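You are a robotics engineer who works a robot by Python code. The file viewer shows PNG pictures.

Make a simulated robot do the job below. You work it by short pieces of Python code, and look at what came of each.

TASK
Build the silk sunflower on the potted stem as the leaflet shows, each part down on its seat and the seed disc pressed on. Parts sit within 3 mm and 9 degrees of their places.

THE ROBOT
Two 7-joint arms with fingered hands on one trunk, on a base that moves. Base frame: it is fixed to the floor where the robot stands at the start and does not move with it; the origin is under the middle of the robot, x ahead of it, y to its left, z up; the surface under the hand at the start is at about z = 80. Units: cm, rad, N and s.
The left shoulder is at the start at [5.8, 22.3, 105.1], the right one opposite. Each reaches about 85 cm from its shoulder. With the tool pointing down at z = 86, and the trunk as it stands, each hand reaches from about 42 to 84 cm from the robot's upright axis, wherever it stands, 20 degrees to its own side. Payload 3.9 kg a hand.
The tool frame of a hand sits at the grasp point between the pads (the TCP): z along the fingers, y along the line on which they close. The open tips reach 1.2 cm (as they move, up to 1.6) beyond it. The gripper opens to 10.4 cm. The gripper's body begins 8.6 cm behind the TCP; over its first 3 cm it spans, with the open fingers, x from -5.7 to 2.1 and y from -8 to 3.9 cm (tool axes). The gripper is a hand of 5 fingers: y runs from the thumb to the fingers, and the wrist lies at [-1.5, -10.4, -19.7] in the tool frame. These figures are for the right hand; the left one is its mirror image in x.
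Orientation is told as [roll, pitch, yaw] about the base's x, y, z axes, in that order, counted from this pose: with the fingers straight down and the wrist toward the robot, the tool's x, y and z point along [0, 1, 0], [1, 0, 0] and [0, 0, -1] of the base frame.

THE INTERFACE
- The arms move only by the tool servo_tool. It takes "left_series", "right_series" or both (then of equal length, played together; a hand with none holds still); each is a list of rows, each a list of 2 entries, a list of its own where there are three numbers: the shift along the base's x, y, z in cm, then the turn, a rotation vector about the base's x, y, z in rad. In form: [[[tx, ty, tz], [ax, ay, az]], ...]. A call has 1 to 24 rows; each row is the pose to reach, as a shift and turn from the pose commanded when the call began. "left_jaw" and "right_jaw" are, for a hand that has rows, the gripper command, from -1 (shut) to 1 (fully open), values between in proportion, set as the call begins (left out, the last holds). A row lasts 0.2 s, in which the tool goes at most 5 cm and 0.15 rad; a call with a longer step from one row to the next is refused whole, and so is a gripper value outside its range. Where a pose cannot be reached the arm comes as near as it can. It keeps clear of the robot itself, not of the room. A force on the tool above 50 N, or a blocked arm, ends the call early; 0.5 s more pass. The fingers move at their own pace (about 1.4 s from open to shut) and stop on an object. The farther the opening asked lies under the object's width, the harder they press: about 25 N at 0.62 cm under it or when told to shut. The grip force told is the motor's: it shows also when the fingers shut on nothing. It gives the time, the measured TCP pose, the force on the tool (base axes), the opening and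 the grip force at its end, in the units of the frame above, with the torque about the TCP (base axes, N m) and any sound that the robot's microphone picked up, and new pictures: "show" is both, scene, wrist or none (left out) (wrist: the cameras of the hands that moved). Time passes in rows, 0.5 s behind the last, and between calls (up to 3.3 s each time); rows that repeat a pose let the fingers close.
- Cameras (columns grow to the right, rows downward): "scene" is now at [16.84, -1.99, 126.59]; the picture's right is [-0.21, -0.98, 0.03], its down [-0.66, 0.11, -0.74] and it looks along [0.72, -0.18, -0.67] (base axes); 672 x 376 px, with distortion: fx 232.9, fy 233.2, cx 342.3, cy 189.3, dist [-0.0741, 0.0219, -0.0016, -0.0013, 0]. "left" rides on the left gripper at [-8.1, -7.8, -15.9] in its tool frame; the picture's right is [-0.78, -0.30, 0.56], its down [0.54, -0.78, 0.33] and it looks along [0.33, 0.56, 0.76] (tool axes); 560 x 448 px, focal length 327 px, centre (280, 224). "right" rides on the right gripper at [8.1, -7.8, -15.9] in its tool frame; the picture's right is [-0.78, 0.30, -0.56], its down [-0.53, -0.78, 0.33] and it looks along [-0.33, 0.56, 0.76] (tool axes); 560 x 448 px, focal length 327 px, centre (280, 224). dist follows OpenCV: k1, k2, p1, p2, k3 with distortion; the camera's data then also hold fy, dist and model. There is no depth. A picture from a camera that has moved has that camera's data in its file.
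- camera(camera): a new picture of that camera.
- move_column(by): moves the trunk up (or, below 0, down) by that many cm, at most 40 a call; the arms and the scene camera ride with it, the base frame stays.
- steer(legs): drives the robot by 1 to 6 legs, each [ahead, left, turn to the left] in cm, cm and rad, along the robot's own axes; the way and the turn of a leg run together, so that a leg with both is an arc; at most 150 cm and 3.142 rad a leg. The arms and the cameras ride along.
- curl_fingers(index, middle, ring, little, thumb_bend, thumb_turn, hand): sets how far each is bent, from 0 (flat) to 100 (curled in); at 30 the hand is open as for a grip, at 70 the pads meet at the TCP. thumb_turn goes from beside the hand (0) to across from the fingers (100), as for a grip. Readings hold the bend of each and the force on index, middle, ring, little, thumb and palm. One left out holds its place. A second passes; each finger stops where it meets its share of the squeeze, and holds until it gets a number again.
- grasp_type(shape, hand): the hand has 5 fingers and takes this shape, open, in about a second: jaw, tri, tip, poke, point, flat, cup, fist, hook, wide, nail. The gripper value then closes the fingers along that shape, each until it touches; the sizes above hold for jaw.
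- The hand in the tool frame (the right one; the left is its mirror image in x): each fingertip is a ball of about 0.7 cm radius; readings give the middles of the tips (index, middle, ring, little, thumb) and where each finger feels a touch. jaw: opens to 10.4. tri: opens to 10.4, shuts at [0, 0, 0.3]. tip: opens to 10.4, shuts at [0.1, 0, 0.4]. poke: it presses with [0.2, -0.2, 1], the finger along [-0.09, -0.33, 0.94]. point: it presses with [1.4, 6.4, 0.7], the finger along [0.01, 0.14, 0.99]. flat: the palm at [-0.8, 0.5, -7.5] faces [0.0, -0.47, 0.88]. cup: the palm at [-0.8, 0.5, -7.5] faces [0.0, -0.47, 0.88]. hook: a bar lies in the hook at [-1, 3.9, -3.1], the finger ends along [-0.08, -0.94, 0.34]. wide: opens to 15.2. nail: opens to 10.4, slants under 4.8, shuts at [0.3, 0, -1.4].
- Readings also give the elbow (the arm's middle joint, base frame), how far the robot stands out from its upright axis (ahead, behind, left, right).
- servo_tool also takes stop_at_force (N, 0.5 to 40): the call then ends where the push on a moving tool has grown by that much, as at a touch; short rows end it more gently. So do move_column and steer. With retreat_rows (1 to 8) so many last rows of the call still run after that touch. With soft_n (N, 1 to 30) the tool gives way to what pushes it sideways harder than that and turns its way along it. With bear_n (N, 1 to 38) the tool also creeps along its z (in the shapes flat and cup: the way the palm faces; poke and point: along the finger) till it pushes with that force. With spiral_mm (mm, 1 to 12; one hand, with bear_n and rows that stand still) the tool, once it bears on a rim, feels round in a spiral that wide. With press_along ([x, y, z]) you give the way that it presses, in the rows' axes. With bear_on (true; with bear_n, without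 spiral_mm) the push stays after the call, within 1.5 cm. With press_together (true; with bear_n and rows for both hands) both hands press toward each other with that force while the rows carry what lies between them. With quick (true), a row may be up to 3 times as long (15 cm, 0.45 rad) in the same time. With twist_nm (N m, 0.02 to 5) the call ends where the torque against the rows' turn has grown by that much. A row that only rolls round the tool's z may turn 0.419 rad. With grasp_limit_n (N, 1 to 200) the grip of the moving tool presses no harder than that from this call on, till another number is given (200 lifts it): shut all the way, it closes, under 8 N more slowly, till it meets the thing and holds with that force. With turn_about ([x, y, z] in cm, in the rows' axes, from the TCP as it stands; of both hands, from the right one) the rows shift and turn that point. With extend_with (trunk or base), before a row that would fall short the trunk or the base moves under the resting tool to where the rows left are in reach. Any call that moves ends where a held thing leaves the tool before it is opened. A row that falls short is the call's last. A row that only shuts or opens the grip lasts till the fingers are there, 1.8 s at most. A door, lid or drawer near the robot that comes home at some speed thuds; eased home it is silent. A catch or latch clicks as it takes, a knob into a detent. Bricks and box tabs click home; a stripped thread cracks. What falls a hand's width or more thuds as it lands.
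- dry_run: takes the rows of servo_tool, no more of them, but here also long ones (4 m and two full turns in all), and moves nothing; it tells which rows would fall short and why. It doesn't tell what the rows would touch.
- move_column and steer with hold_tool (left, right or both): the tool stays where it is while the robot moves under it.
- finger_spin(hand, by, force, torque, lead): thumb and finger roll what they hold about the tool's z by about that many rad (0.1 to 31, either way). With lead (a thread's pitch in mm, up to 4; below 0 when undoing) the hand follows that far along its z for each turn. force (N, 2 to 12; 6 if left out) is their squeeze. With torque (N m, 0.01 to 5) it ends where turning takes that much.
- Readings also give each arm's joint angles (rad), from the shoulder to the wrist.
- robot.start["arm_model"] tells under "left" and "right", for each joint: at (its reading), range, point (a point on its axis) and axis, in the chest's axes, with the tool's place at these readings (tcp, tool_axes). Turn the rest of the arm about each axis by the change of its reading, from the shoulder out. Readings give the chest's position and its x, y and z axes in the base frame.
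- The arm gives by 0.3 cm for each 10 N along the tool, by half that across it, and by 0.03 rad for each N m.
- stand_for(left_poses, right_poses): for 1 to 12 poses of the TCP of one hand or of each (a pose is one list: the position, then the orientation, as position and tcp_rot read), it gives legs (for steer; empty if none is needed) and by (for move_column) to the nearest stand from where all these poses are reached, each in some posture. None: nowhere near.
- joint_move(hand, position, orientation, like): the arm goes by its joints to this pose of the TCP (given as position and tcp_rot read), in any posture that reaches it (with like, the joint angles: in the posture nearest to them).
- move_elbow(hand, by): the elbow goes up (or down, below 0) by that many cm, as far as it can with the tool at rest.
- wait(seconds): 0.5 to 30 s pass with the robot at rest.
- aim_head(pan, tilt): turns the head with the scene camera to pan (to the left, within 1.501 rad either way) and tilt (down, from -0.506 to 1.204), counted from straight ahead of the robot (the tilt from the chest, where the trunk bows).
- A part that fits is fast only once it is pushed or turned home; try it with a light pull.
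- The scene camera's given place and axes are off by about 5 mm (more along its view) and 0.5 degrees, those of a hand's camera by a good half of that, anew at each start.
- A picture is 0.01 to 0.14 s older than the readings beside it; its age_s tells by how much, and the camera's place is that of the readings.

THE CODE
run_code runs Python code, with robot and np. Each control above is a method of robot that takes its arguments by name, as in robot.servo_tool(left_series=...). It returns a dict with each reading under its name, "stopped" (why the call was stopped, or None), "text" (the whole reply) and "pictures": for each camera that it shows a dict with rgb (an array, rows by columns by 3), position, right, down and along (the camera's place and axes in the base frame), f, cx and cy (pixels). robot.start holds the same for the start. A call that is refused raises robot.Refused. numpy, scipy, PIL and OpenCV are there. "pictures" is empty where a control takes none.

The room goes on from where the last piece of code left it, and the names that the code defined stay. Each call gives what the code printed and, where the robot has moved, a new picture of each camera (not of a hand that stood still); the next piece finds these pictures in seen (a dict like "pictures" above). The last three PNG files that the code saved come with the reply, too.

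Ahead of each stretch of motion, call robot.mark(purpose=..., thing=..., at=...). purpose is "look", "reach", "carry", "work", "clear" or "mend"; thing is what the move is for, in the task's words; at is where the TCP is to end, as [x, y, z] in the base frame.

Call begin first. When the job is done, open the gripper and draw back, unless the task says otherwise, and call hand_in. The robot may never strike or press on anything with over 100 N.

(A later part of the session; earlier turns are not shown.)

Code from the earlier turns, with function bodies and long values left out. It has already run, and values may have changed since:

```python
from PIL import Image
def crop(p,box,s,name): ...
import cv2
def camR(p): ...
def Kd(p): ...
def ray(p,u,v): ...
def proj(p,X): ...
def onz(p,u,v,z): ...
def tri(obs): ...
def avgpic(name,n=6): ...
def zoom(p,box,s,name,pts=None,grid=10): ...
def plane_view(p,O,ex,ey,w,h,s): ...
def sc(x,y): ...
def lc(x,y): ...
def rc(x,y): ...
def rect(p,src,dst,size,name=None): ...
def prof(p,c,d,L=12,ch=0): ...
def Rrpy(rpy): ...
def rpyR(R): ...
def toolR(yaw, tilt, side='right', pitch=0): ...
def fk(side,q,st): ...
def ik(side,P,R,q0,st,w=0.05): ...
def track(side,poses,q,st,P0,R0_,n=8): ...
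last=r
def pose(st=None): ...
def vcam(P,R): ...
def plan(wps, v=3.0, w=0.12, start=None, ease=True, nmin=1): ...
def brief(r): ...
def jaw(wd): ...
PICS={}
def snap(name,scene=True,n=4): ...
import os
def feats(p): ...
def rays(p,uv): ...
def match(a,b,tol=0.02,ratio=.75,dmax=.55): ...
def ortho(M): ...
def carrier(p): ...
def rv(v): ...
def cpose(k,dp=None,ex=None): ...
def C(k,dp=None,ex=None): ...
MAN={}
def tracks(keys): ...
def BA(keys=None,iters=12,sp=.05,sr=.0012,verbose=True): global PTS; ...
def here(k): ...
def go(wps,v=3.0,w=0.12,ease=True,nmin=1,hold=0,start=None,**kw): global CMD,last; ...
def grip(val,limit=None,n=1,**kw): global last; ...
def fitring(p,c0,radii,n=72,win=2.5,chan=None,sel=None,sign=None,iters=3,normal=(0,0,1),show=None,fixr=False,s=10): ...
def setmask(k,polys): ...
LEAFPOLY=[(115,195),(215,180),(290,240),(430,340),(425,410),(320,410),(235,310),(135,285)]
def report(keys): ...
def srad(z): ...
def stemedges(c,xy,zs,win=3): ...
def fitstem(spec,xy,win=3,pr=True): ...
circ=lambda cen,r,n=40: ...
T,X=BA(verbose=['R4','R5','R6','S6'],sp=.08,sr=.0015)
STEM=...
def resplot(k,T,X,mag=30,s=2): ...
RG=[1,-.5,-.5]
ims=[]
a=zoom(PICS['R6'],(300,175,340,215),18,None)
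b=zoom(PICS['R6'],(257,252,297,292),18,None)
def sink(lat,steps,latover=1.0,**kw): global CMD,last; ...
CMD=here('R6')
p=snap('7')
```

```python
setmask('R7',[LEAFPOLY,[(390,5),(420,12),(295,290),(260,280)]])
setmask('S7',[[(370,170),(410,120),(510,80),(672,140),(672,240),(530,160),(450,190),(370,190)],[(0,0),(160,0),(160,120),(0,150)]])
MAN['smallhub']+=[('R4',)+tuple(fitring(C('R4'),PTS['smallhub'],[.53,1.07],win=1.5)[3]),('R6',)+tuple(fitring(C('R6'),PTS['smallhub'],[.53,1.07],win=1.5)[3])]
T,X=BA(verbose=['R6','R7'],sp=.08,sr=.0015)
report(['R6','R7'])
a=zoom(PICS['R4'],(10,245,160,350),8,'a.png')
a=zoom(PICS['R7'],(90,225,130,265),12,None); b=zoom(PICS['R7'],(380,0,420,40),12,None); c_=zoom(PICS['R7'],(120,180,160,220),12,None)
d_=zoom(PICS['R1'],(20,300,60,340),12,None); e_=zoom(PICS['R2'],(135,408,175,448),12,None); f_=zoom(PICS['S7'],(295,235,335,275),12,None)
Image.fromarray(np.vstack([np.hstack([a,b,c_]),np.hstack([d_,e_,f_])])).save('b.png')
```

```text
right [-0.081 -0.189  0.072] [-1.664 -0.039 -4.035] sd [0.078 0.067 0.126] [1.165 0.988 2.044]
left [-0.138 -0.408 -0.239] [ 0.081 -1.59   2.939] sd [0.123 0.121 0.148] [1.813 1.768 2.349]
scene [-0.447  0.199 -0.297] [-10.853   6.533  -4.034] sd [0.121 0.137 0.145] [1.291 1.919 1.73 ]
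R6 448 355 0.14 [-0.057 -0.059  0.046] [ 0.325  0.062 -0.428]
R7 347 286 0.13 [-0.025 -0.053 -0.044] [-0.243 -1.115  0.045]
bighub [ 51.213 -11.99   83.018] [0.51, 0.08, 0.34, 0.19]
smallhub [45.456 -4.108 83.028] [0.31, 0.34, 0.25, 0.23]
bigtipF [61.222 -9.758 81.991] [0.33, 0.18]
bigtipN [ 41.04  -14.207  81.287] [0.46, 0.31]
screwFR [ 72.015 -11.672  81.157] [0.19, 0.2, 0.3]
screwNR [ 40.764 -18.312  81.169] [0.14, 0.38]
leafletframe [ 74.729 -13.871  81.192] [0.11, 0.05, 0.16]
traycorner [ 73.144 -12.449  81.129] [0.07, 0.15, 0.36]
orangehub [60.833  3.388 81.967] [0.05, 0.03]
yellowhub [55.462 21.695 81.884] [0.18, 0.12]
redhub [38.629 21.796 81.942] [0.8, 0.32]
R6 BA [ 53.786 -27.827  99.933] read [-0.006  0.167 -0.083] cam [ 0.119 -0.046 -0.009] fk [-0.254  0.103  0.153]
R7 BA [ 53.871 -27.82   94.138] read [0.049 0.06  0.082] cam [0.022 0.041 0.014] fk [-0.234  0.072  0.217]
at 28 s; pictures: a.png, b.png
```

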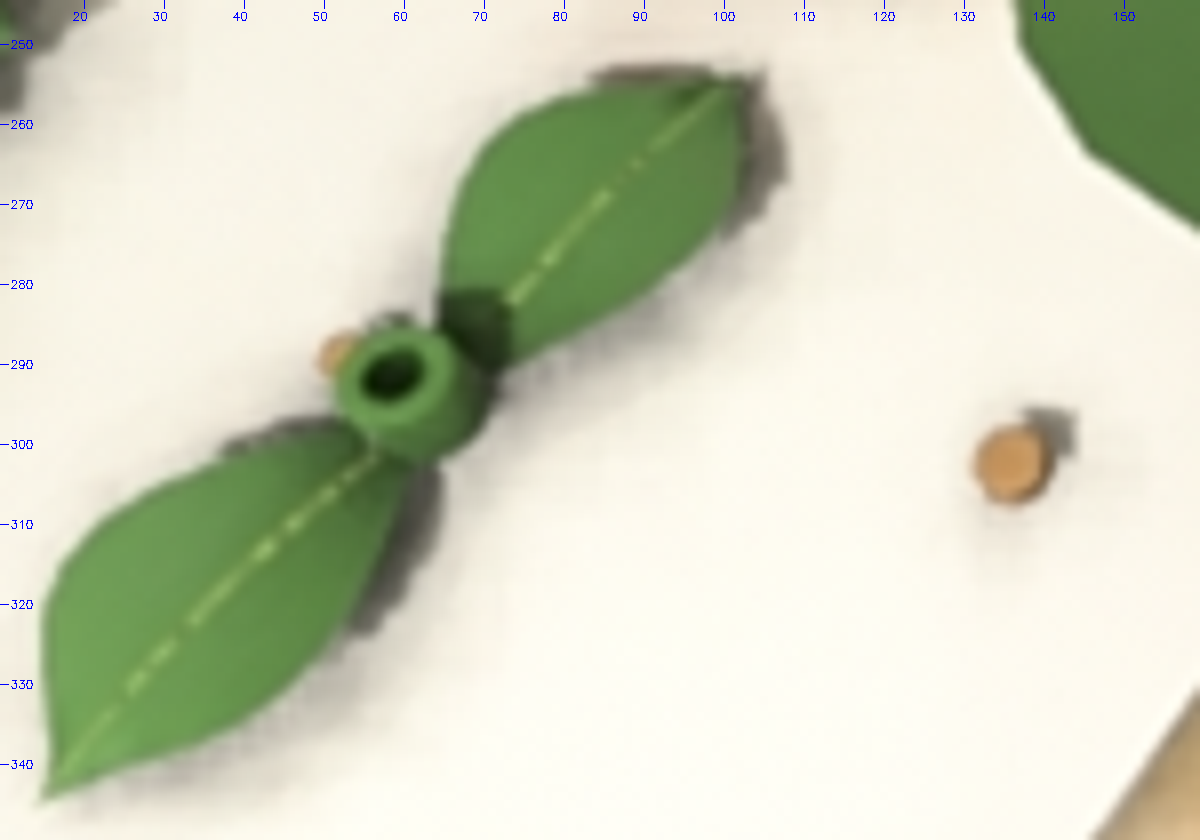

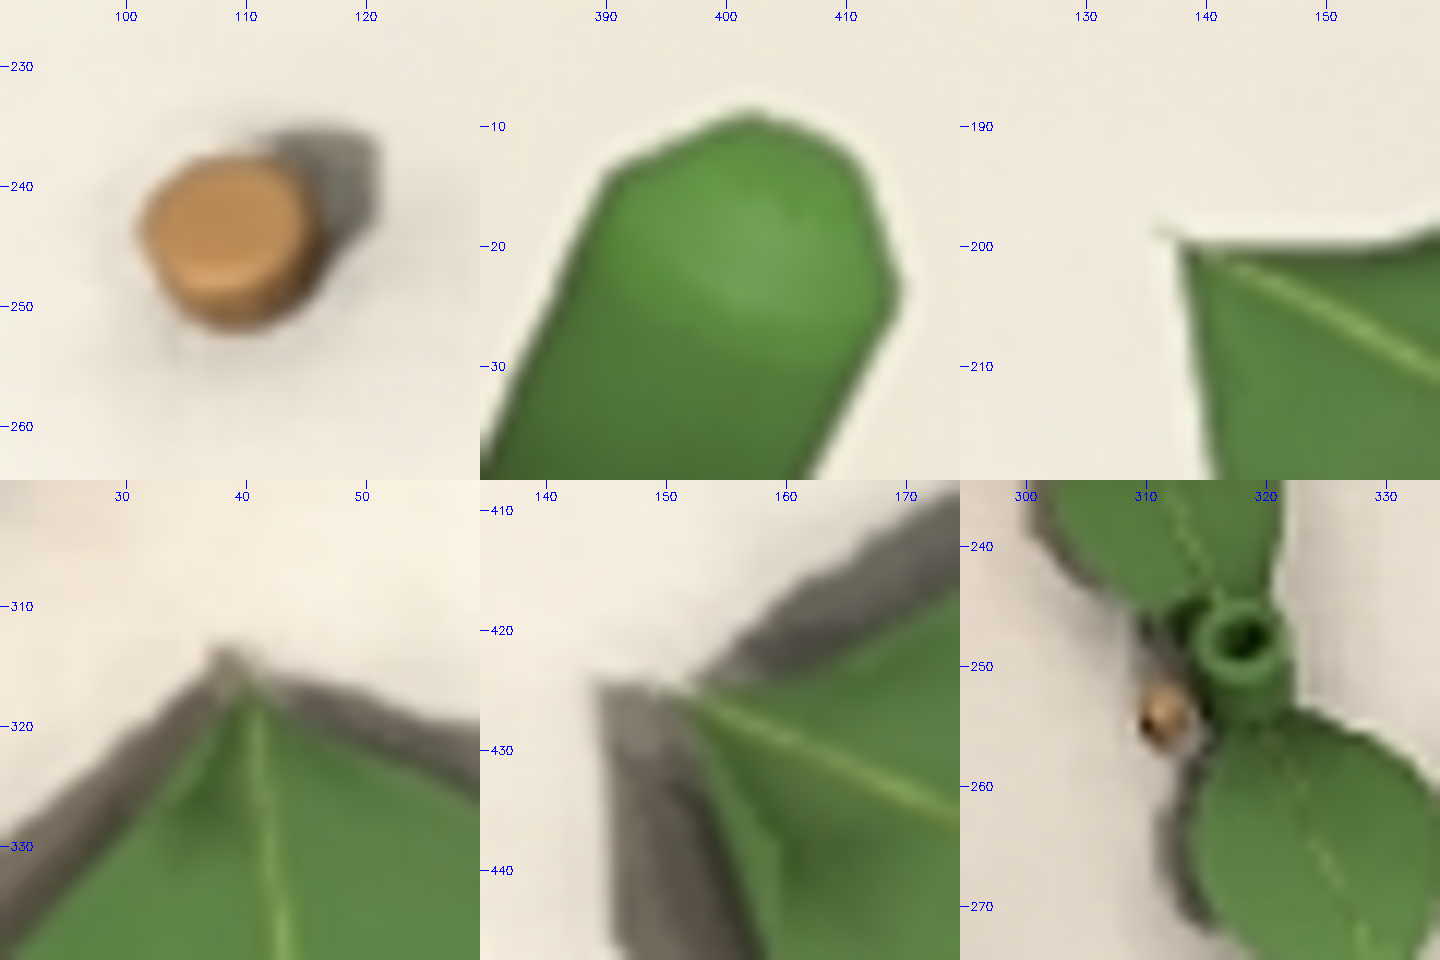

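```python
MAN['tip']=[('R7',402.3,19.2),('R6',319,191.4),('R5',280.3,281.9)]
MAN['sh3']=[('R7',314.5,200),('R6',283.7,265)]
MAN['pegbig']=[('R7',108,242.8),('R4',135.5,302.3)]
MAN['smalltipF']=[('R1',40,316),('R2',151,425),('R4',101.5,253.7)]
MAN['smalltipN']=[('R4',15,344.3),('S0',331,280)]
MAN['pegsmall']=[('R1',30.2,405.3),('S7',311.3,253.5),('R4',52.8,289)]
MAN['bigL']=[('R7',138,199.8),('S7',374.3,184)]
T,X=BA(verbose=['R6','R7'],sp=.08,sr=.0015)
print([onz(C(k),u,v,PTS['tip'][2]) for k,u,v in MAN['tip']])
print('scene tip',proj(C('S7'),PTS['tip']+[0,0,.25]),proj(C('S6'),PTS['tip']+[0,0,.25]))
d=PTS['smalltipF']-PTS['smalltipN']; print('small axis',np.degrees(np.arctan2(d[1],d[0])))
d=PTS['bigL']-np.r_[53.6,-27.87,0]; print('big axis',np.degrees(np.arctan2(d[1],d[0])))
# midrib heights: intersect R4 rays with the vertical plane of the leaf axis
a=PTS['smalltipF']-PTS['smalltipN']; a[2]=0; a/=np.linalg.norm(a); n=np.cross([0,0,1],a); c=C('R4')
for u,v in [(73.5,282),(78,277),(84.5,269),(56,301.5),(50.5,306),(46,310),(42.5,313),(26,330)]:
    r_=ray(c,u,v); Xp=c['position']+r_*((PTS['smallhub']-c['position'])@n)/(r_@n); print(((Xp-PTS['smallhub'])@a).round(2),Xp[2].round(2))
```

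```text
right [-0.08  -0.19   0.061] [-1.587 -0.116 -3.691] sd [0.078 0.067 0.126] [1.165 0.986 2.043]
left [-0.136 -0.425 -0.232] [-0.49  -1.301  3.091] sd [0.123 0.121 0.148] [1.814 1.768 2.349]
scene [-0.477  0.187 -0.319] [-11.17    6.975  -3.834] sd [0.121 0.137 0.145] [1.292 1.917 1.728]
R6 450 358 0.15 [-0.055 -0.057  0.068] [-0.105  0.55  -0.612]
R7 351 288 0.13 [-0.027 -0.054 -0.057] [-0.196 -1.245 -0.089]
bighub [ 51.196 -11.979  83.046] [0.46, 0.04, 0.17, 0.16]
smallhub [45.461 -4.095 83.013] [0.33, 0.25, 0.21, 0.18]
bigtipF [61.225 -9.756 81.954] [0.49, 0.22]
bigtipN [ 41.05  -14.171  81.393] [0.37, 0.27]
screwFR [ 72.051 -11.674  81.102] [0.14, 0.18, 0.28]
screwNR [ 40.764 -18.301  81.147] [0.14, 0.39]
leafletframe [ 74.769 -13.876  81.139] [0.08, 0.04, 0.15]
traycorner [ 73.182 -12.452  81.074] [0.12, 0.17, 0.37]
orangehub [60.851  3.4   81.948] [0.05, 0.03]
yellowhub [55.48  21.715 81.872] [0.18, 0.12]
redhub [38.643 21.816 81.936] [0.86, 0.33]
tip [ 53.576 -27.831 109.031] [0.11, 0.28, 0.4]
sh3 [ 53.644 -27.825 102.654] [0.18, 0.28]
pegbig [ 51.208 -11.941  81.668] [0.16, 0.26]
smalltipF [52.89  -2.516 81.675] [0.43, 0.88, 1.24]
smalltipN [38.182 -5.63  81.599] [0.13, 0.23]
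pegsmall [45.13  -2.521 81.747] [0.23, 0.12, 0.3]
bigL [ 52.297 -17.802  93.726] [0.08, 0.42]
[array([ 53.579, -27.833, 109.031]), array([ 53.563, -27.832, 109.031]), array([ 53.591, -27.814, 109.031])]
scene tip [433.101 112.411] [433.197 112.641]
small axis 11.955073031143787
big axis 97.37211286280947
2.1 81.96
2.95 82.03
4.26 82.28
-1.06 81.69
-1.86 81.91
-2.53 82.03
-3.03 82.15
-5.55 82.15
at 28 s; pictures: none, as the robot has not moved
```

```python
rows=[[[0,0,0],[0,0,.085*k/3]] for k in (1,2,3)]
print(robot.dry_run(right_series=rows)['text'])
def seg(a,b,r,n=4): return [np.r_[np.array(a,float)+(np.array(b,float)-a)*t,r] for t in np.linspace(0,1,n)]
def handspheres(wd=3.0):
    y=wd/2+.7; S=[]
    S+=seg([0,y,.35],[.3,y+1.1,-1.3],.85,2)+seg([.3,y+1.1,-1.3],[.7,y+2.0,-3.3],1,2)+seg([.7,y+2,-3.3],[1.2,2.5,-7],1.15,4)
    S+=seg([0,-y,.3],[0,-y-1.3,-1.4],.9,2)+seg([0,-y-1.3,-1.4],[.3,-y-2,-4.7],1.2,3)+seg([.3,-y-2,-4.7],[.6,-3.5,-9.5],1.6,4)
    for x,dz in ((-1,0),(-2.7,-.7),(-4.3,-1.4)): S+=seg([x,3.5,-3.8+dz],[x,1,-2.8+dz],1,3)+seg([x,3.5,-3.8+dz],[x,2.5,-7.5],1.1,3)+[np.r_[x,-.4,-4.6+dz,.8]]
    for x in (.5,-1.7,-4.1): S+=seg([x,2,-8],[x,-5.5,-13],1.7,5)
    S+=seg([-1.5,-6.5,-14.5],[-1.5,-10.4,-19.7],4,3)+seg([-1.5,-10.4,-19.7],[-1.5,-13.8,-24.3],5.2,2)+seg([8.6,-8.6,-17],[1,-10,-19],1.2,5)+[np.r_[8.6,-8.6,-17,2.7]]
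    return np.array(S)
def obstacles(level):
    O=seg([53.6,-27.85,90],[53.6,-27.85,109.1],.5,40)
    for a in np.arange(0,6.28,.3): O.append(np.r_[53.6+5.3*np.cos(a),-27.85+5.3*np.sin(a),89.3,.8])
    def leaves(z,ang,L):
        e=np.array([np.cos(np.radians(ang)),np.sin(np.radians(ang)),0]); f=np.cross([0,0,1],e)
        return [np.r_[np.array([53.6,-27.85,z+.8])+e*t+f*w*L*.28*np.sin(np.pi*(abs(t)-1)/(L-1)),.5] for t in np.r_[np.linspace(-L,-3,6),np.linspace(3,L,6)] for w in (-1,0,1)]
    if level>=1: O+=leaves(93,102,10.5)
    if level>=2: O+=leaves(98,12,7.7)
    if level>=3:
        R_,H_=(5,2) if level==3 else (9.2,4)
        for r_ in np.linspace(2,R_,5): O+=[np.r_[53.6+r_*np.cos(a),-27.85+r_*np.sin(a),104+H_*r_/R_,.5] for a in np.arange(0,6.28,.25)]
    return np.array(O)
def clearance(PP,RR,level,wd=3.0,side='right',st=None,q=None,show=True):
    st=st or last; q=np.array(st[side+'_joint angles']) if q is None else q; O=obstacles(level); H=handspheres(wd)
    if side=='left': H[:,0]*=-1
    for P,R in zip(PP,RR):
        q,e=ik(side,P,R,q,st,w=.3); J=fk(side,q,st)[2]
        Hs=np.c_[P+H[:,:3]@R.T,H[:,3]]; A=np.array(seg(J[5],J[3],5.8,8)+seg(J[3],J[1],7.5,8))
        f=lambda S:(np.linalg.norm(S[:,None,:3]-O[None,:,:3],axis=2)-S[:,None,3]-O[None,:,3]).min()
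        if show: print(P.round(1),np.degrees(rpyR(R)).round(0),'hand',f(Hs).round(1),'arm',f(A).round(1),'ik',round(e,2),q.round(2),'el',J[3].round(0))
    return q
P7,R7_=here('R7'); Rt=rv([0,0,.085])@R7_
RSM=toolR(12,22)
wp=[(P7+Rt@[0,0,-3.5],Rt),([51.5,-31.5,101.5],toolR(15,24)),([44.5,-28,102],toolR(5,22)),([43,-16,98],toolR(5,22)),([45.2,-4.6,87],RSM)]
rows,PP,RR=plan(wp,v=3.5,start=(P7,Rt)); clearance(PP,RR,1,wd=3.6);
```

```text
every row is in reach
right fingertips at the last pose, as now bent (base frame): [[54.8, -27.0, 93.8], [55.0, -30.7, 99.1], [55.6, -32.4, 99.1], [56.1, -33.6, 99.0], [52.2, -28.4, 93.9]]
[ 54.4 -28.5  96. ] [24.  0. 26.] hand 0.8 arm 8.5 ik 0.4 [ 1.25  0.95 -0.56  1.55 -1.53  1.5  -2.98] el [ 24. -48.  98.]
[ 54.4 -29.4  97.9] [24.  0. 24.] hand 1.5 arm 10.1 ik 0.02 [ 1.29  0.94 -0.52  1.51 -1.54  1.55 -2.98] el [ 25. -48.  98.]
[ 53.1 -30.8 100.3] [24.  0. 19.] hand 1.4 arm 12.7 ik 0.0 [ 1.3   0.99 -0.5   1.57 -1.54  1.57 -2.88] el [ 23. -49.  99.]
[ 51.1 -31.5 101.6] [24.  0. 14.] hand 1.5 arm 14.6 ik 0.0 [ 1.28  1.07 -0.47  1.68 -1.54  1.55 -2.76] el [ 21. -51. 100.]
[ 47.9 -30.5 101.9] [23.  0. 10.] hand 1.1 arm 15.9 ik 0.0 [ 1.22  1.16 -0.43  1.85 -1.53  1.52 -2.6 ] el [ 18. -52. 100.]
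[ 44.9 -28.6 102. ] [22.  0.  6.] hand 2.6 arm 17.3 ik 0.0 [ 1.2   1.23 -0.41  2.02 -1.54  1.5  -2.42] el [ 17. -53. 101.]
[ 44.  -26.2 101.8] [22.  0.  5.] hand 3.6 arm 17.0 ik 0.0 [ 1.22  1.2  -0.43  2.1  -1.58  1.51 -2.3 ] el [ 17. -53. 101.]
[ 43.5 -22.9 100.9] [22.  0.  5.] hand 4.6 arm 16.1 ik 0.0 [ 1.25  1.14 -0.47  2.18 -1.65  1.53 -2.19] el [ 19. -52. 100.]
[ 43.1 -19.3  99.5] [22.  0.  5.] hand 5.5 arm 15.4 ik 0.0 [ 1.27  1.05 -0.54  2.24 -1.73  1.55 -2.08] el [ 22. -50.  99.]
[ 43.  -16.1  98. ] [22.  0.  5.] hand 5.9 arm 15.1 ik 0.0 [ 1.28  0.96 -0.6   2.29 -1.82  1.57 -1.98] el [ 24. -49.  98.]
[ 43.1 -13.5  96.5] [22.  0.  6.] hand 5.1 arm 14.7 ik 0.0 [ 1.27  0.89 -0.66  2.3  -1.9   1.57 -1.95] el [ 26. -47.  97.]
[ 43.3 -11.1  94.6] [22.  0.  8.] hand 4.0 arm 14.4 ik 0.0 [ 1.25  0.83 -0.72  2.3  -1.98  1.56 -1.93] el [ 27. -46.  96.]
[43.7 -9.  92.6] [22.  0.  9.] hand 3.5 arm 14.2 ik 0.0 [ 1.23  0.78 -0.78  2.29 -2.06  1.53 -1.93] el [ 28. -44.  95.]
[44.2 -7.2 90.6] [22.  0. 10.] hand 4.1 arm 13.0 ik 0.0 [ 1.2   0.73 -0.83  2.27 -2.13  1.5  -1.93] el [ 28. -43.  93.]
[44.7 -5.8 88.7] [22.  0. 11.] hand 4.4 arm 11.5 ik 0.0 [ 1.17  0.69 -0.87  2.24 -2.19  1.47 -1.95] el [ 28. -42.  92.]
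[45.2 -4.6 87. ] [22.  0. 12.] hand 5.2 arm 10.3 ik 0.0 [ 1.14  0.66 -0.91  2.21 -2.24  1.43 -1.96] el [ 29. -41.  91.]
at 28 s; pictures: scene
```

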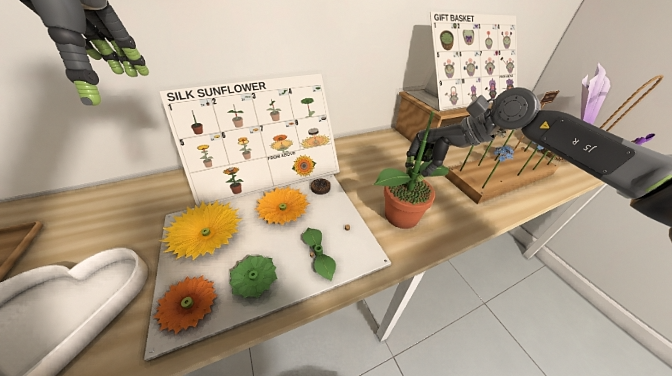

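```python
robot.mark(purpose='work',thing='large pair of leaves',at=[53.9,-27.8,94.2])
rows=[[[0,0,0],[0,0,.08*k/4]] for k in (1,2,3,4)]
last=robot.servo_tool(right_series=rows,turn_about=[-.27,0,0],stop_at_force=4); brief(last)
robot.mark(purpose='clear',thing='large pair of leaves',at=[51.5,-31.5,101.5])
grip(jaw(3.6))
p=snap('8')
zoom(PICS['S8'],(360,100,470,220),9,'b.png');
```

```text
t 29.0 stopped None P [53.9, -27.76, 94.24] rpy [0.422, 0.008, 0.436] F [0.4, -0.7, 0.6] T [-0.03, 0.01, 0.01] w 1.63 grip 11.9 [10.8, 0.0, 0.0, 0.0, 9.7, 0.0]
  tips [0.06, 1.25, 0.45] [-0.05, -1.64, 0.26] q [1.539, 1.129, -1.091, 1.604, -1.297, 1.21, -3.005] chest [2.04, -0.02, 105.72]
  EXTRA ['right_touch: [[0.01, 0.78, 0.34], -, -, -, [0.13, -1.2, 0.34]]', "right joints allow a turn about the tool's z of: [2.793, 0.0]"]
t 30.8 stopped None P [53.89, -27.78, 94.22] rpy [0.422, 0.009, 0.436] F [-0.2, -0.5, 0.5] T [0.02, -0.02, -0.03] w 3.8 grip 0.1 [0.0, 0.0, 0.0, 0.0, 0.0, 0.0]
  tips [0.13, 2.54, 0.43] [-0.03, -2.64, 0.3] q [1.541, 1.129, -1.093, 1.604, -1.295, 1.21, -3.005] chest [2.04, -0.03, 105.72]
  EXTRA ['left_mean force: [-0.14, -0.15, -0.08]', 'right_mean force: [0.02, 0.06, 0.19]', "right joints allow a turn about the tool's z of: [2.793, 0.0]"]
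at 31 s; pictures: scene, right, b.png
```

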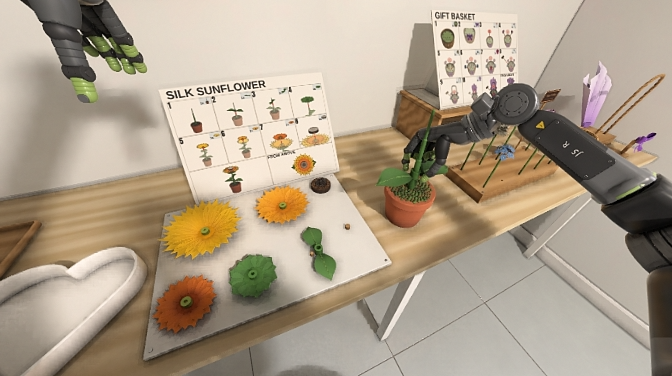

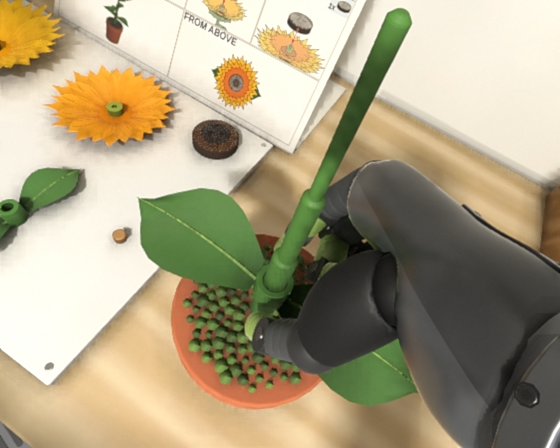

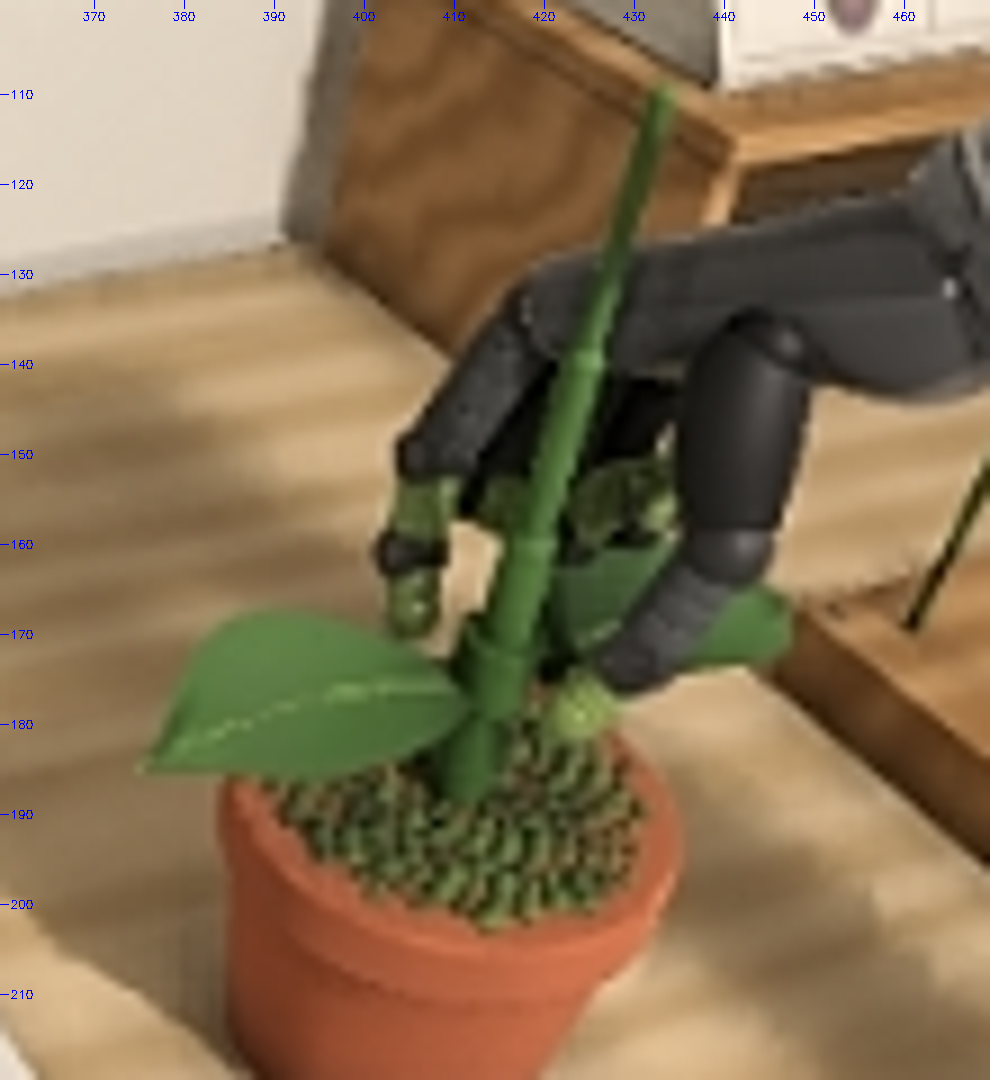

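```python
P8,R8_=pose(); P8=np.array([53.87,-27.84,94.15])
RSM=toolR(-31,24)
GS=np.array([45.46,-4.10,82.42])-RSM@[0,0,.35]
wp=[(P8+R8_@[0,0,-3.5],toolR(24,24)),([51.8,-32.5,101.5],toolR(14,24)),([44,-29,102],toolR(0,24)),([42.8,-16,98.5],toolR(-16,24)),(GS+[-.2,-1.2,7.5],RSM),(GS+[0,0,5],RSM),(GS+[0,0,2.6],RSM)]
rows,PP,RR=plan(wp,v=3.5,start=(P8,R8_)); clearance(PP,RR,1,wd=3.6); print(robot.dry_run(right_series=rows)['text'])
```

```text
[ 54.4 -28.5  95.9] [24.  0. 24.] hand 0.8 arm 8.6 ik 0.04 [ 1.37  1.04 -0.77  1.55 -1.42  1.38 -2.98] el [ 23. -50. 100.]
[ 54.5 -29.4  97.8] [24.  0. 23.] hand 1.4 arm 10.0 ik 0.0 [ 1.41  1.04 -0.76  1.53 -1.42  1.41 -2.97] el [ 23. -50. 101.]
[ 53.6 -31.2 100. ] [24.  0. 19.] hand 2.0 arm 12.6 ik 0.0 [ 1.44  1.09 -0.74  1.56 -1.43  1.44 -2.9 ] el [ 22. -51. 102.]
[ 51.9 -32.5 101.5] [24.  0. 14.] hand 2.6 arm 14.9 ik 0.0 [ 1.45  1.16 -0.72  1.62 -1.43  1.44 -2.81] el [ 20. -52. 102.]
[ 49.3 -32.  101.8] [24.  0. 10.] hand 2.4 arm 16.1 ik 0.0 [ 1.42  1.26 -0.71  1.78 -1.43  1.39 -2.66] el [ 17. -53. 103.]
[ 45.8 -30.6 101.9] [24.  0.  5.] hand 2.8 arm 17.7 ik 0.0 [ 1.4   1.37 -0.7   1.97 -1.44  1.34 -2.47] el [ 14. -54. 104.]
[ 43.9 -28.7 102. ] [24.  0. -1.] hand 3.8 arm 18.6 ik 0.0 [ 1.41  1.4  -0.69  2.1  -1.5   1.34 -2.27] el [ 13. -54. 104.]
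[ 43.4 -26.1 101.6] [24.  0. -4.] hand 4.1 arm 18.2 ik 0.0 [ 1.44  1.35 -0.71  2.19 -1.59  1.38 -2.08] el [ 14. -54. 104.]
[ 43.1 -22.6 100.7] [24.  0. -8.] hand 5.7 arm 17.8 ik 0.0 [ 1.47  1.25 -0.74  2.29 -1.71  1.46 -1.86] el [ 17. -53. 104.]
[ 42.9 -18.9  99.6] [ 24.   0. -12.] hand 5.8 arm 18.1 ik 0.0 [ 1.51  1.11 -0.8   2.36 -1.84  1.57 -1.64] el [ 21. -51. 103.]
[ 42.8 -15.8  98.4] [ 24.   0. -16.] hand 6.0 arm 18.4 ik 0.0 [ 1.54  0.98 -0.88  2.4  -1.95  1.68 -1.46] el [ 25. -49. 103.]
[ 43.1 -12.9  96.9] [ 24.   0. -20.] hand 5.9 arm 17.8 ik 0.0 [ 1.55  0.85 -0.96  2.41 -2.05  1.77 -1.31] el [ 28. -46. 102.]
[ 43.8 -10.3  95.2] [ 24.   0. -23.] hand 5.9 arm 15.8 ik 0.0 [ 1.54  0.73 -1.05  2.39 -2.16  1.84 -1.2 ] el [ 31. -43. 101.]
[44.5 -8.  93.2] [ 24.   0. -27.] hand 5.8 arm 13.0 ik 0.0 [ 1.53  0.63 -1.13  2.36 -2.26  1.89 -1.1 ] el [ 33. -40. 100.]
[45.  -6.2 91.3] [ 24.   0. -30.] hand 6.1 arm 11.1 ik 0.0 [ 1.5   0.55 -1.2   2.32 -2.35  1.93 -1.03] el [ 34. -38.  99.]
[45.3 -4.8 89.3] [ 24.   0. -31.] hand 7.1 arm 9.5 ik 0.0 [ 1.48  0.5  -1.25  2.29 -2.42  1.93 -0.98] el [ 35. -36.  98.]
[45.4 -4.2 87.2] [ 24.   0. -31.] hand 7.9 arm 9.1 ik 0.0 [ 1.44  0.49 -1.3   2.28 -2.48  1.91 -0.97] el [ 34. -36.  97.]
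[45.4 -4.2 85.3] [ 24.   0. -31.] hand 8.3 arm 9.1 ik 0.0 [ 1.41  0.5  -1.34  2.27 -2.53  1.87 -0.96] el [ 34. -36.  96.]
every row is in reach
right fingertips at the last pose, as now bent (base frame): [[47.6, -5.2, 85.0], [43.6, -6.3, 89.3], [42.4, -7.7, 89.4], [41.7, -8.9, 89.6], [43.2, -2.7, 85.0]]
at 31 s; pictures: scene
```

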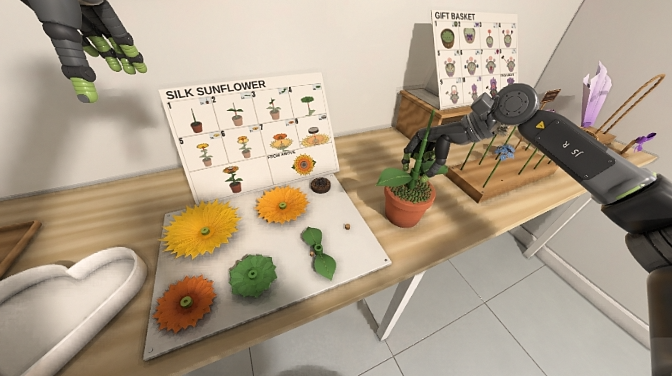

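```python
robot.mark(purpose='reach',thing='small pair of leaves',at=GS.round(1).tolist())
CMD=(P8,R8_)
go(wp,v=3.5)
p=snap('9')
zoom(p,(0,0,560,448),2,'a.png',grid=40);
```

```text
t 35.6 stopped None P [45.35, -4.06, 85.38] rpy [0.411, -0.002, -0.532] F [-0.3, 0.4, 0.0] T [-0.1, 0.0, 0.02] w 3.8 grip 0.0 [0.1, 0.0, 0.0, 0.0, 0.0, 0.0]
  tips [0.13, 2.54, 0.43] [-0.03, -2.64, 0.3] q [1.663, 0.52, -1.593, 2.278, -2.396, 1.728, -0.77] chest [1.98, -0.01, 105.95]
  EXTRA ["right joints allow a turn about the tool's z of: [4.538, -2.618]"]
  cmd [45.387 -4.222 85.34 ] [ 0.419  0.    -0.541]
at 36 s; pictures: scene, right, a.png
```

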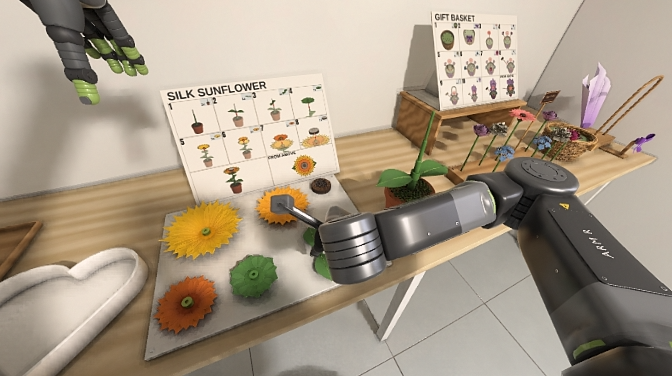

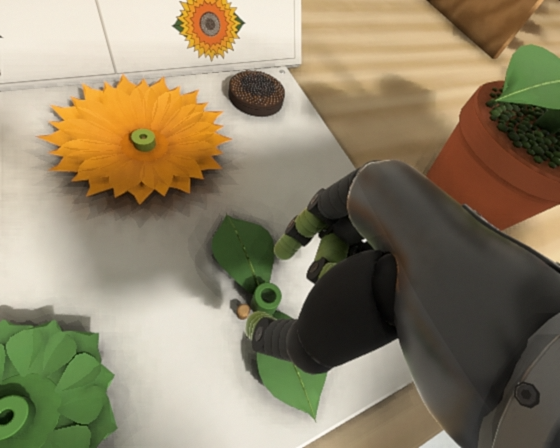

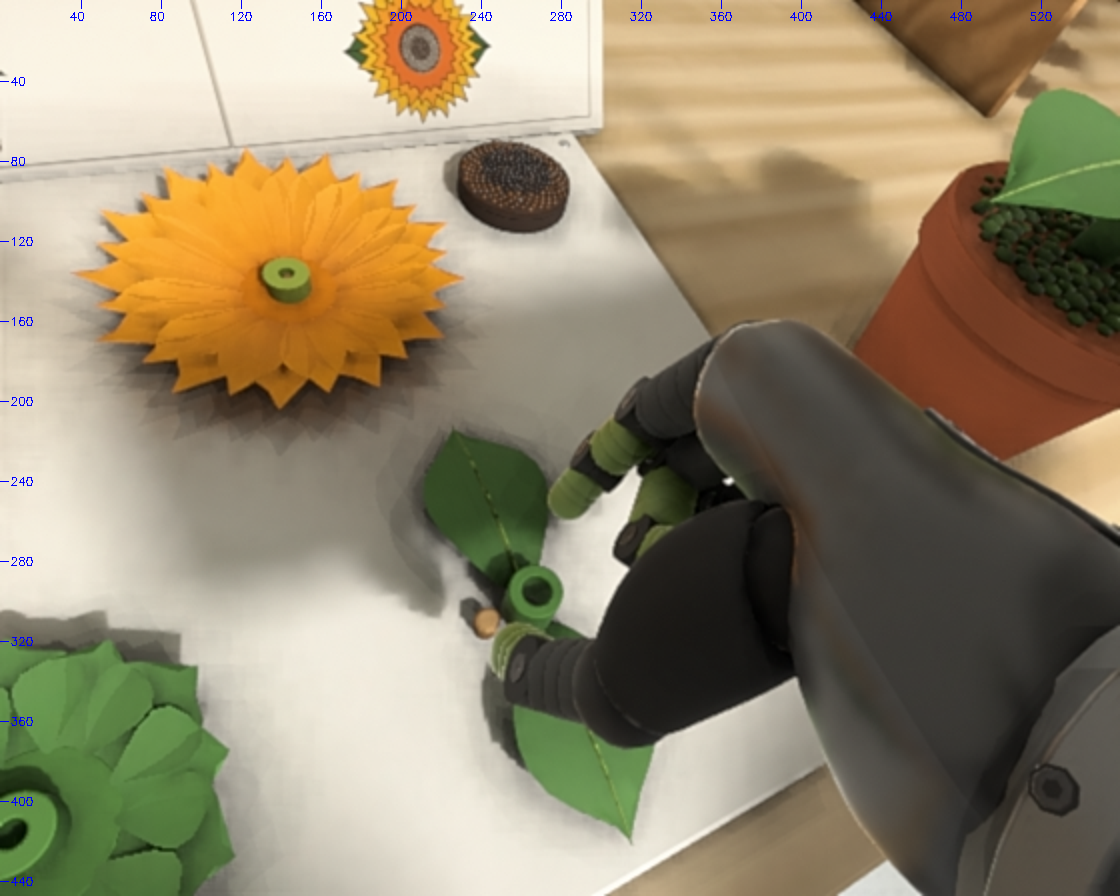

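```python
for k in ('R8','S8'): PICS.pop(k,None) if False else None
setmask('R8',[LEAFPOLY,[(385,5),(420,12),(295,290),(260,280)]])
setmask('S8',[[(370,170),(410,120),(510,70),(672,160),(672,280),(530,160),(450,190),(370,190)],[(0,0),(160,0),(160,120),(0,150)]])
setmask('S9',[[(265,190),(470,170),(560,150),(672,300),(672,376),(560,376),(500,235),(330,290)],[(0,0),(160,0),(160,120),(0,150)]])
c=C('R9')
f=fitring(c,onz(c,267.3,295.5,83.02),[.53,1.0],win=2.5,sign=[1,0],show='a.png',s=16); print(f)
MAN['smallhub'].append(('R9',*f[3]))
g=fitring(c,onz(c,143,136.3,82),[.35,1.05],win=2,sign=[1,0],chan=[-1,1,0]); g=fitring(c,onz(c,143,136.3,82),[.35],win=1.5,sign=[1]); print(g)
MAN['orangehub'].append(('R9',*g[3]))
for k in ('R6','R7','R8'):
    cc=C(k); g=fitring(cc,PTS['orangehub'],[1.05],win=2.5,sign=[0],chan=[-1,1,0]); print(k,g)
a=zoom(PICS['R9'],(120,115,170,165),12,None); b=zoom(PICS['R9'],(0,385,50,435),12,None); c_=zoom(PICS['R9'],(255,55,305,105),12,None); d_=zoom(PICS['S9'],(228,250,278,300),12,None)
Image.fromarray(np.vstack([np.hstack([a,b]),np.hstack([c_,d_])])).save('b.png')
a=zoom(PICS['S4'],(424,98,444,118),20,None,grid=5); b=zoom(PICS['S6'],(424,102,444,122),20,None,grid=5); c_=zoom(PICS['S8'],(424,100,444,120),20,None,grid=5)
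Image.fromarray(np.hstack([a,b,c_])).save('c.png')
```

```text
(array([45.453, -4.061, 83.02 ]), array([0.5  , 0.888]), np.float64(0.008610872952917958), array([268.029, 295.155]))
(array([60.872,  3.354, 82.   ]), array([0.301]), np.float64(0.004989573431858768), array([142.73 , 136.037]))
R6 (array([60.85 ,  3.408, 81.948]), array([0.937]), np.float64(0.008650542866150579), array([106.128, 145.93 ]))
R7 (array([60.834,  3.407, 81.948]), array([0.92]), np.float64(0.013184491841461254), array([ 93.465, 111.611]))
R8 (array([60.898,  3.462, 81.948]), array([0.914]), np.float64(0.010733205867304418), array([114.113, 106.337]))
at 36 s; pictures: a.png, b.png, c.png
```

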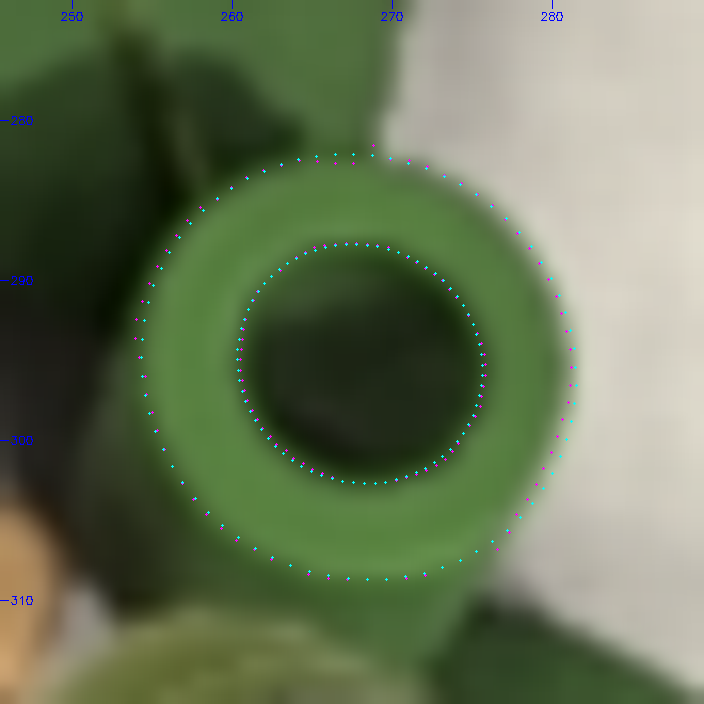

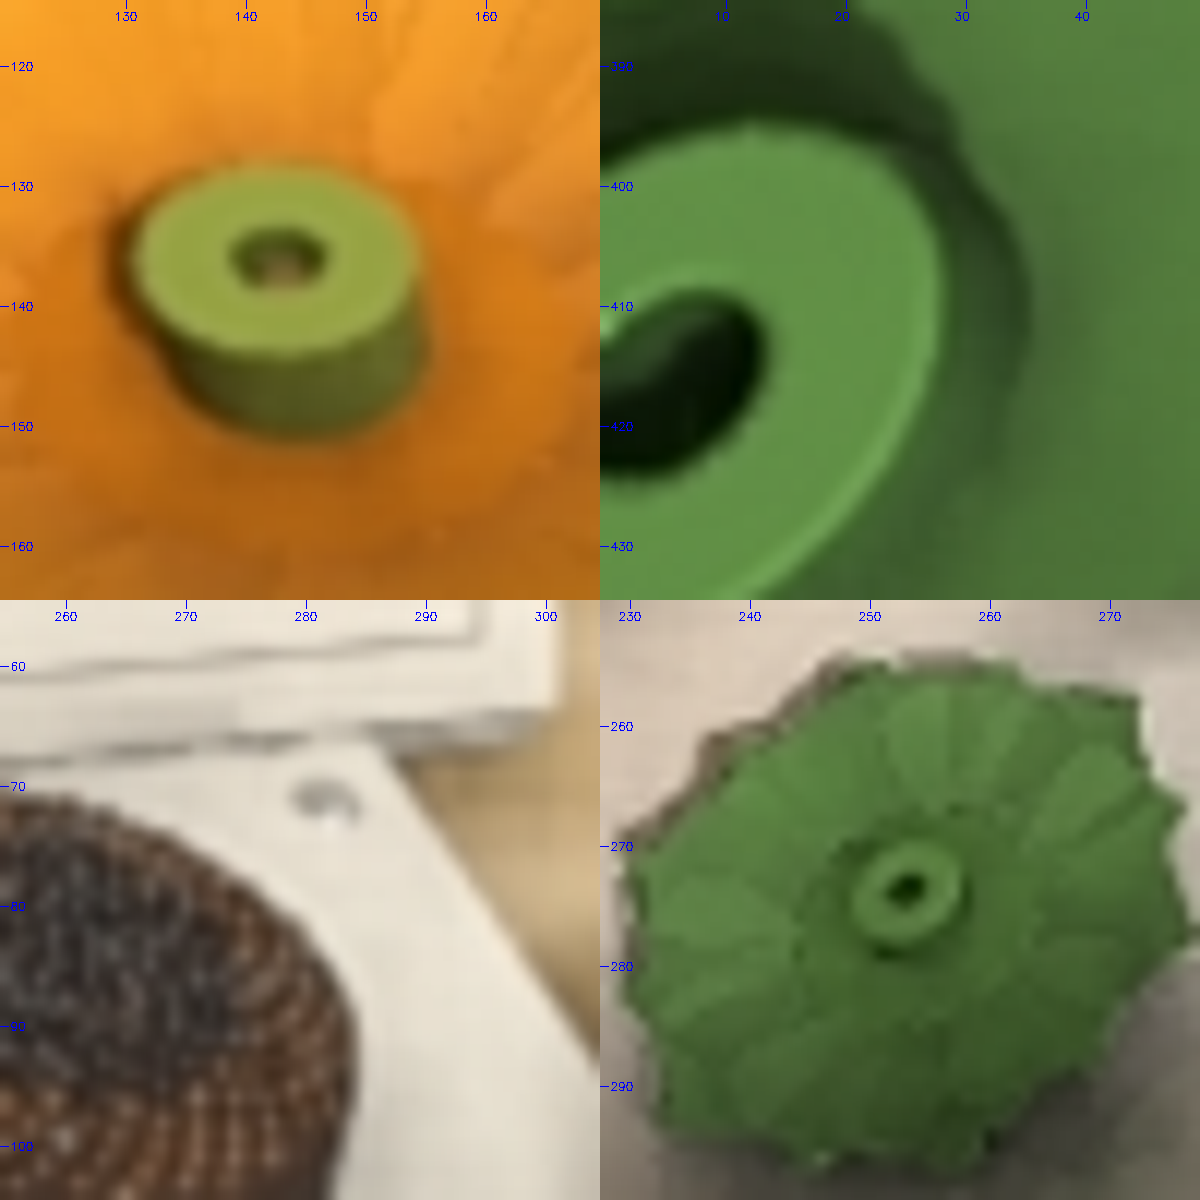

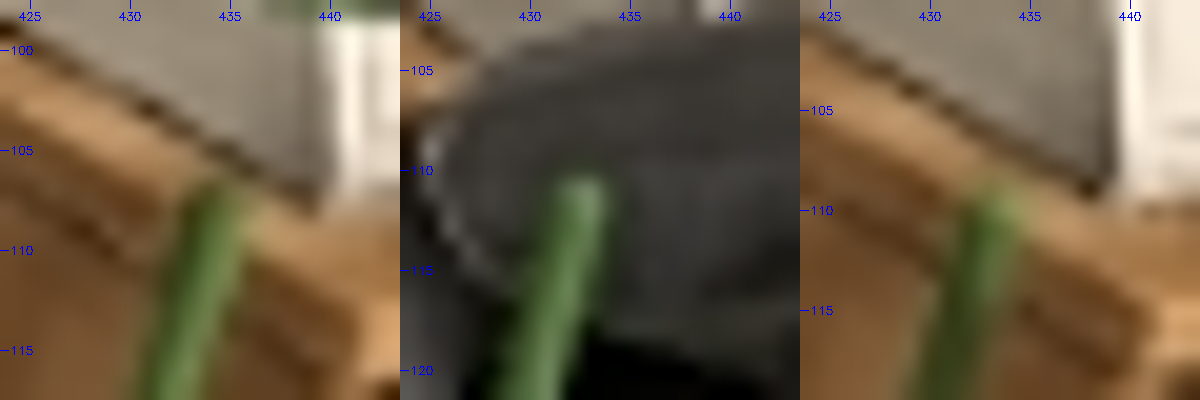

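```python
MAN['screwFR'].append(('R9',281.6,71.3)); MAN['leafletframe'].append(('R9',294.3,57.7))
MAN['calyxhub']=[('R9',4.8,416.2),('S9',253,273.6),('S0',252,272.7)][:2]
MAN['tip']+=[('S4',434.3,108.2),('S6',432.5,111.9),('S8',432.9,110.2)]
MAN['bigL2']=[('R8',138,197.6),('S8',375.5,185),('R9',496,100.5)]
import time; t0=time.time()
T,X=BA(verbose=['R8','R9'],sp=.08,sr=.0015); print(time.time()-t0)
report(['R8','R9'])
c=C('R9'); f=fitring(c,PTS['smallhub'],[.5,.89],sign=[1,0]); print(f)
CMD=here('R9'); GS=np.r_[f[0][:2],82.42]-CMD[1]@[0.05,0,.35]; print(GS-CMD[0])
d=PTS['bigL2']-PTS['tip']; print('big axis',np.degrees(np.arctan2(d[1],d[0])))
```

```text
right [-0.05  -0.191  0.043] [-1.975 -0.557 -3.608] sd [0.075 0.063 0.124] [1.074 0.901 1.887]
left [-0.161 -0.405 -0.231] [-0.571 -1.574  3.188] sd [0.115 0.117 0.145] [1.787 1.718 2.236]
scene [-0.507  0.158 -0.245] [-10.742   7.371  -3.734] sd [0.112 0.129 0.131] [1.164 1.771 1.559]
R8 360 283 0.17 [-0.033 -0.011 -0.012] [-0.788 -1.984  1.29 ]
R9 138 97 0.11 [-0.021  0.014  0.002] [-0.489 -0.926 -1.078]
bighub [ 51.199 -11.959  83.137] [0.5, 0.09, 0.18, 0.21]
smallhub [45.472 -4.064 82.996] [0.65, 0.19, 0.23, 0.04, 0.18]
bigtipF [61.237 -9.751 81.979] [0.55, 0.23]
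bigtipN [ 41.07  -14.143  81.488] [0.35, 0.26]
screwFR [ 72.099 -11.666  81.086] [0.12, 0.26, 0.21, 0.31]
screwNR [ 40.785 -18.264  81.262] [0.14, 0.39]
leafletframe [ 74.79  -13.869  81.166] [0.11, 0.1, 0.21, 0.12]
traycorner [ 73.201 -12.449  81.1  ] [0.16, 0.18, 0.46]
orangehub [60.856  3.357 82.05 ] [0.05, 0.17, 0.12]
yellowhub [55.484 21.652 81.973] [0.19, 0.12]
redhub [38.685 21.75  82.052] [0.92, 0.31]
tip [ 53.577 -27.819 109.096] [0.1, 0.55, 0.38, 1.94, 1.87, 2.23]
sh3 [ 53.627 -27.819 102.748] [0.17, 0.27]
pegbig [ 51.211 -11.959  81.768] [0.14, 0.22]
smalltipF [52.911 -2.506 81.7  ] [0.4, 0.63, 1.28]
smalltipN [38.211 -5.639 81.675] [0.06, 0.09]
pegsmall [45.153 -2.513 81.801] [0.22, 0.19, 0.27]
bigL [ 52.312 -17.783  93.773] [0.09, 0.5]
calyxhub [41.566  9.464 83.283] [0.07, 0.49]
bigL2 [ 51.739 -17.555  93.425] [0.03, 1.86, 0.06]
7.230270624160767
R8 BA [ 53.84  -27.84   94.154] read [0.05  0.06  0.066] cam [ 0.049 -0.042 -0.029] fk [-0.272  0.214  0.206]
R9 BA [45.384 -4.089 85.331] read [-0.034  0.029  0.049] cam [ 0.088 -0.071 -0.044] fk [-0.259 -0.013  0.191]
(array([45.462, -4.058, 82.996]), array([0.502, 0.891]), np.float64(0.008408724504939347), array([268.031, 295.155]))
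[-0.018 -0.129 -2.611]
big axis 100.15149397268095
at 36 s; pictures: none, as the robot has not moved
```

```python
sink([-.02,-.12],[.5,.5,.5,.45,.4,.28],latover=1.9,stop_at_force=4)
if not last['stopped']: grip(-1,12)
p=snap('10')
zoom(p,(190,190,350,430),5,'a.png');
```

```text
t 37.2 stopped None P [45.37, -4.23, 82.65] rpy [0.411, -0.002, -0.534] F [0.2, 0.6, -0.1] T [0.0, 0.03, 0.04] w 3.8 grip 0.1 [0.0, 0.0, 0.0, 0.1, 0.1, 0.0]
  tips [0.13, 2.54, 0.43] [-0.03, -2.64, 0.3] q [1.616, 0.522, -1.646, 2.267, -2.475, 1.7, -0.75] chest [1.99, -0.01, 105.95]
  EXTRA ["right joints allow a turn about the tool's z of: [4.538, -2.618]"]
  moved [ 0.02 -0.17 -2.73] asked [-0.02, -0.12, -2.63]
t 38.8 stopped None P [45.29, -4.16, 82.77] rpy [0.411, -0.004, -0.532] F [-0.7, 0.7, 1.5] T [-0.01, -0.02, -0.04] w 1.28 grip 8.1 [1.8, 0.1, 0.0, 0.0, 1.8, 0.1]
  tips [0.01, 1.95, 0.43] [0.07, -1.08, 0.46] q [1.616, 0.522, -1.646, 2.269, -2.475, 1.7, -0.75] chest [1.96, -0.0, 105.96]
  EXTRA ['left_mean force: [0.0, 0.29, -0.1]', 'right_mean force: [0.06, 0.11, 0.83]', 'right_touch: [[0.16, 1.94, 0.72], -, -, -, [-0.43, -0.72, 0.47]]', "right joints allow a turn about the tool's z of: [4.538, -2.618]"]
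at 39 s; pictures: scene, right, a.png
```

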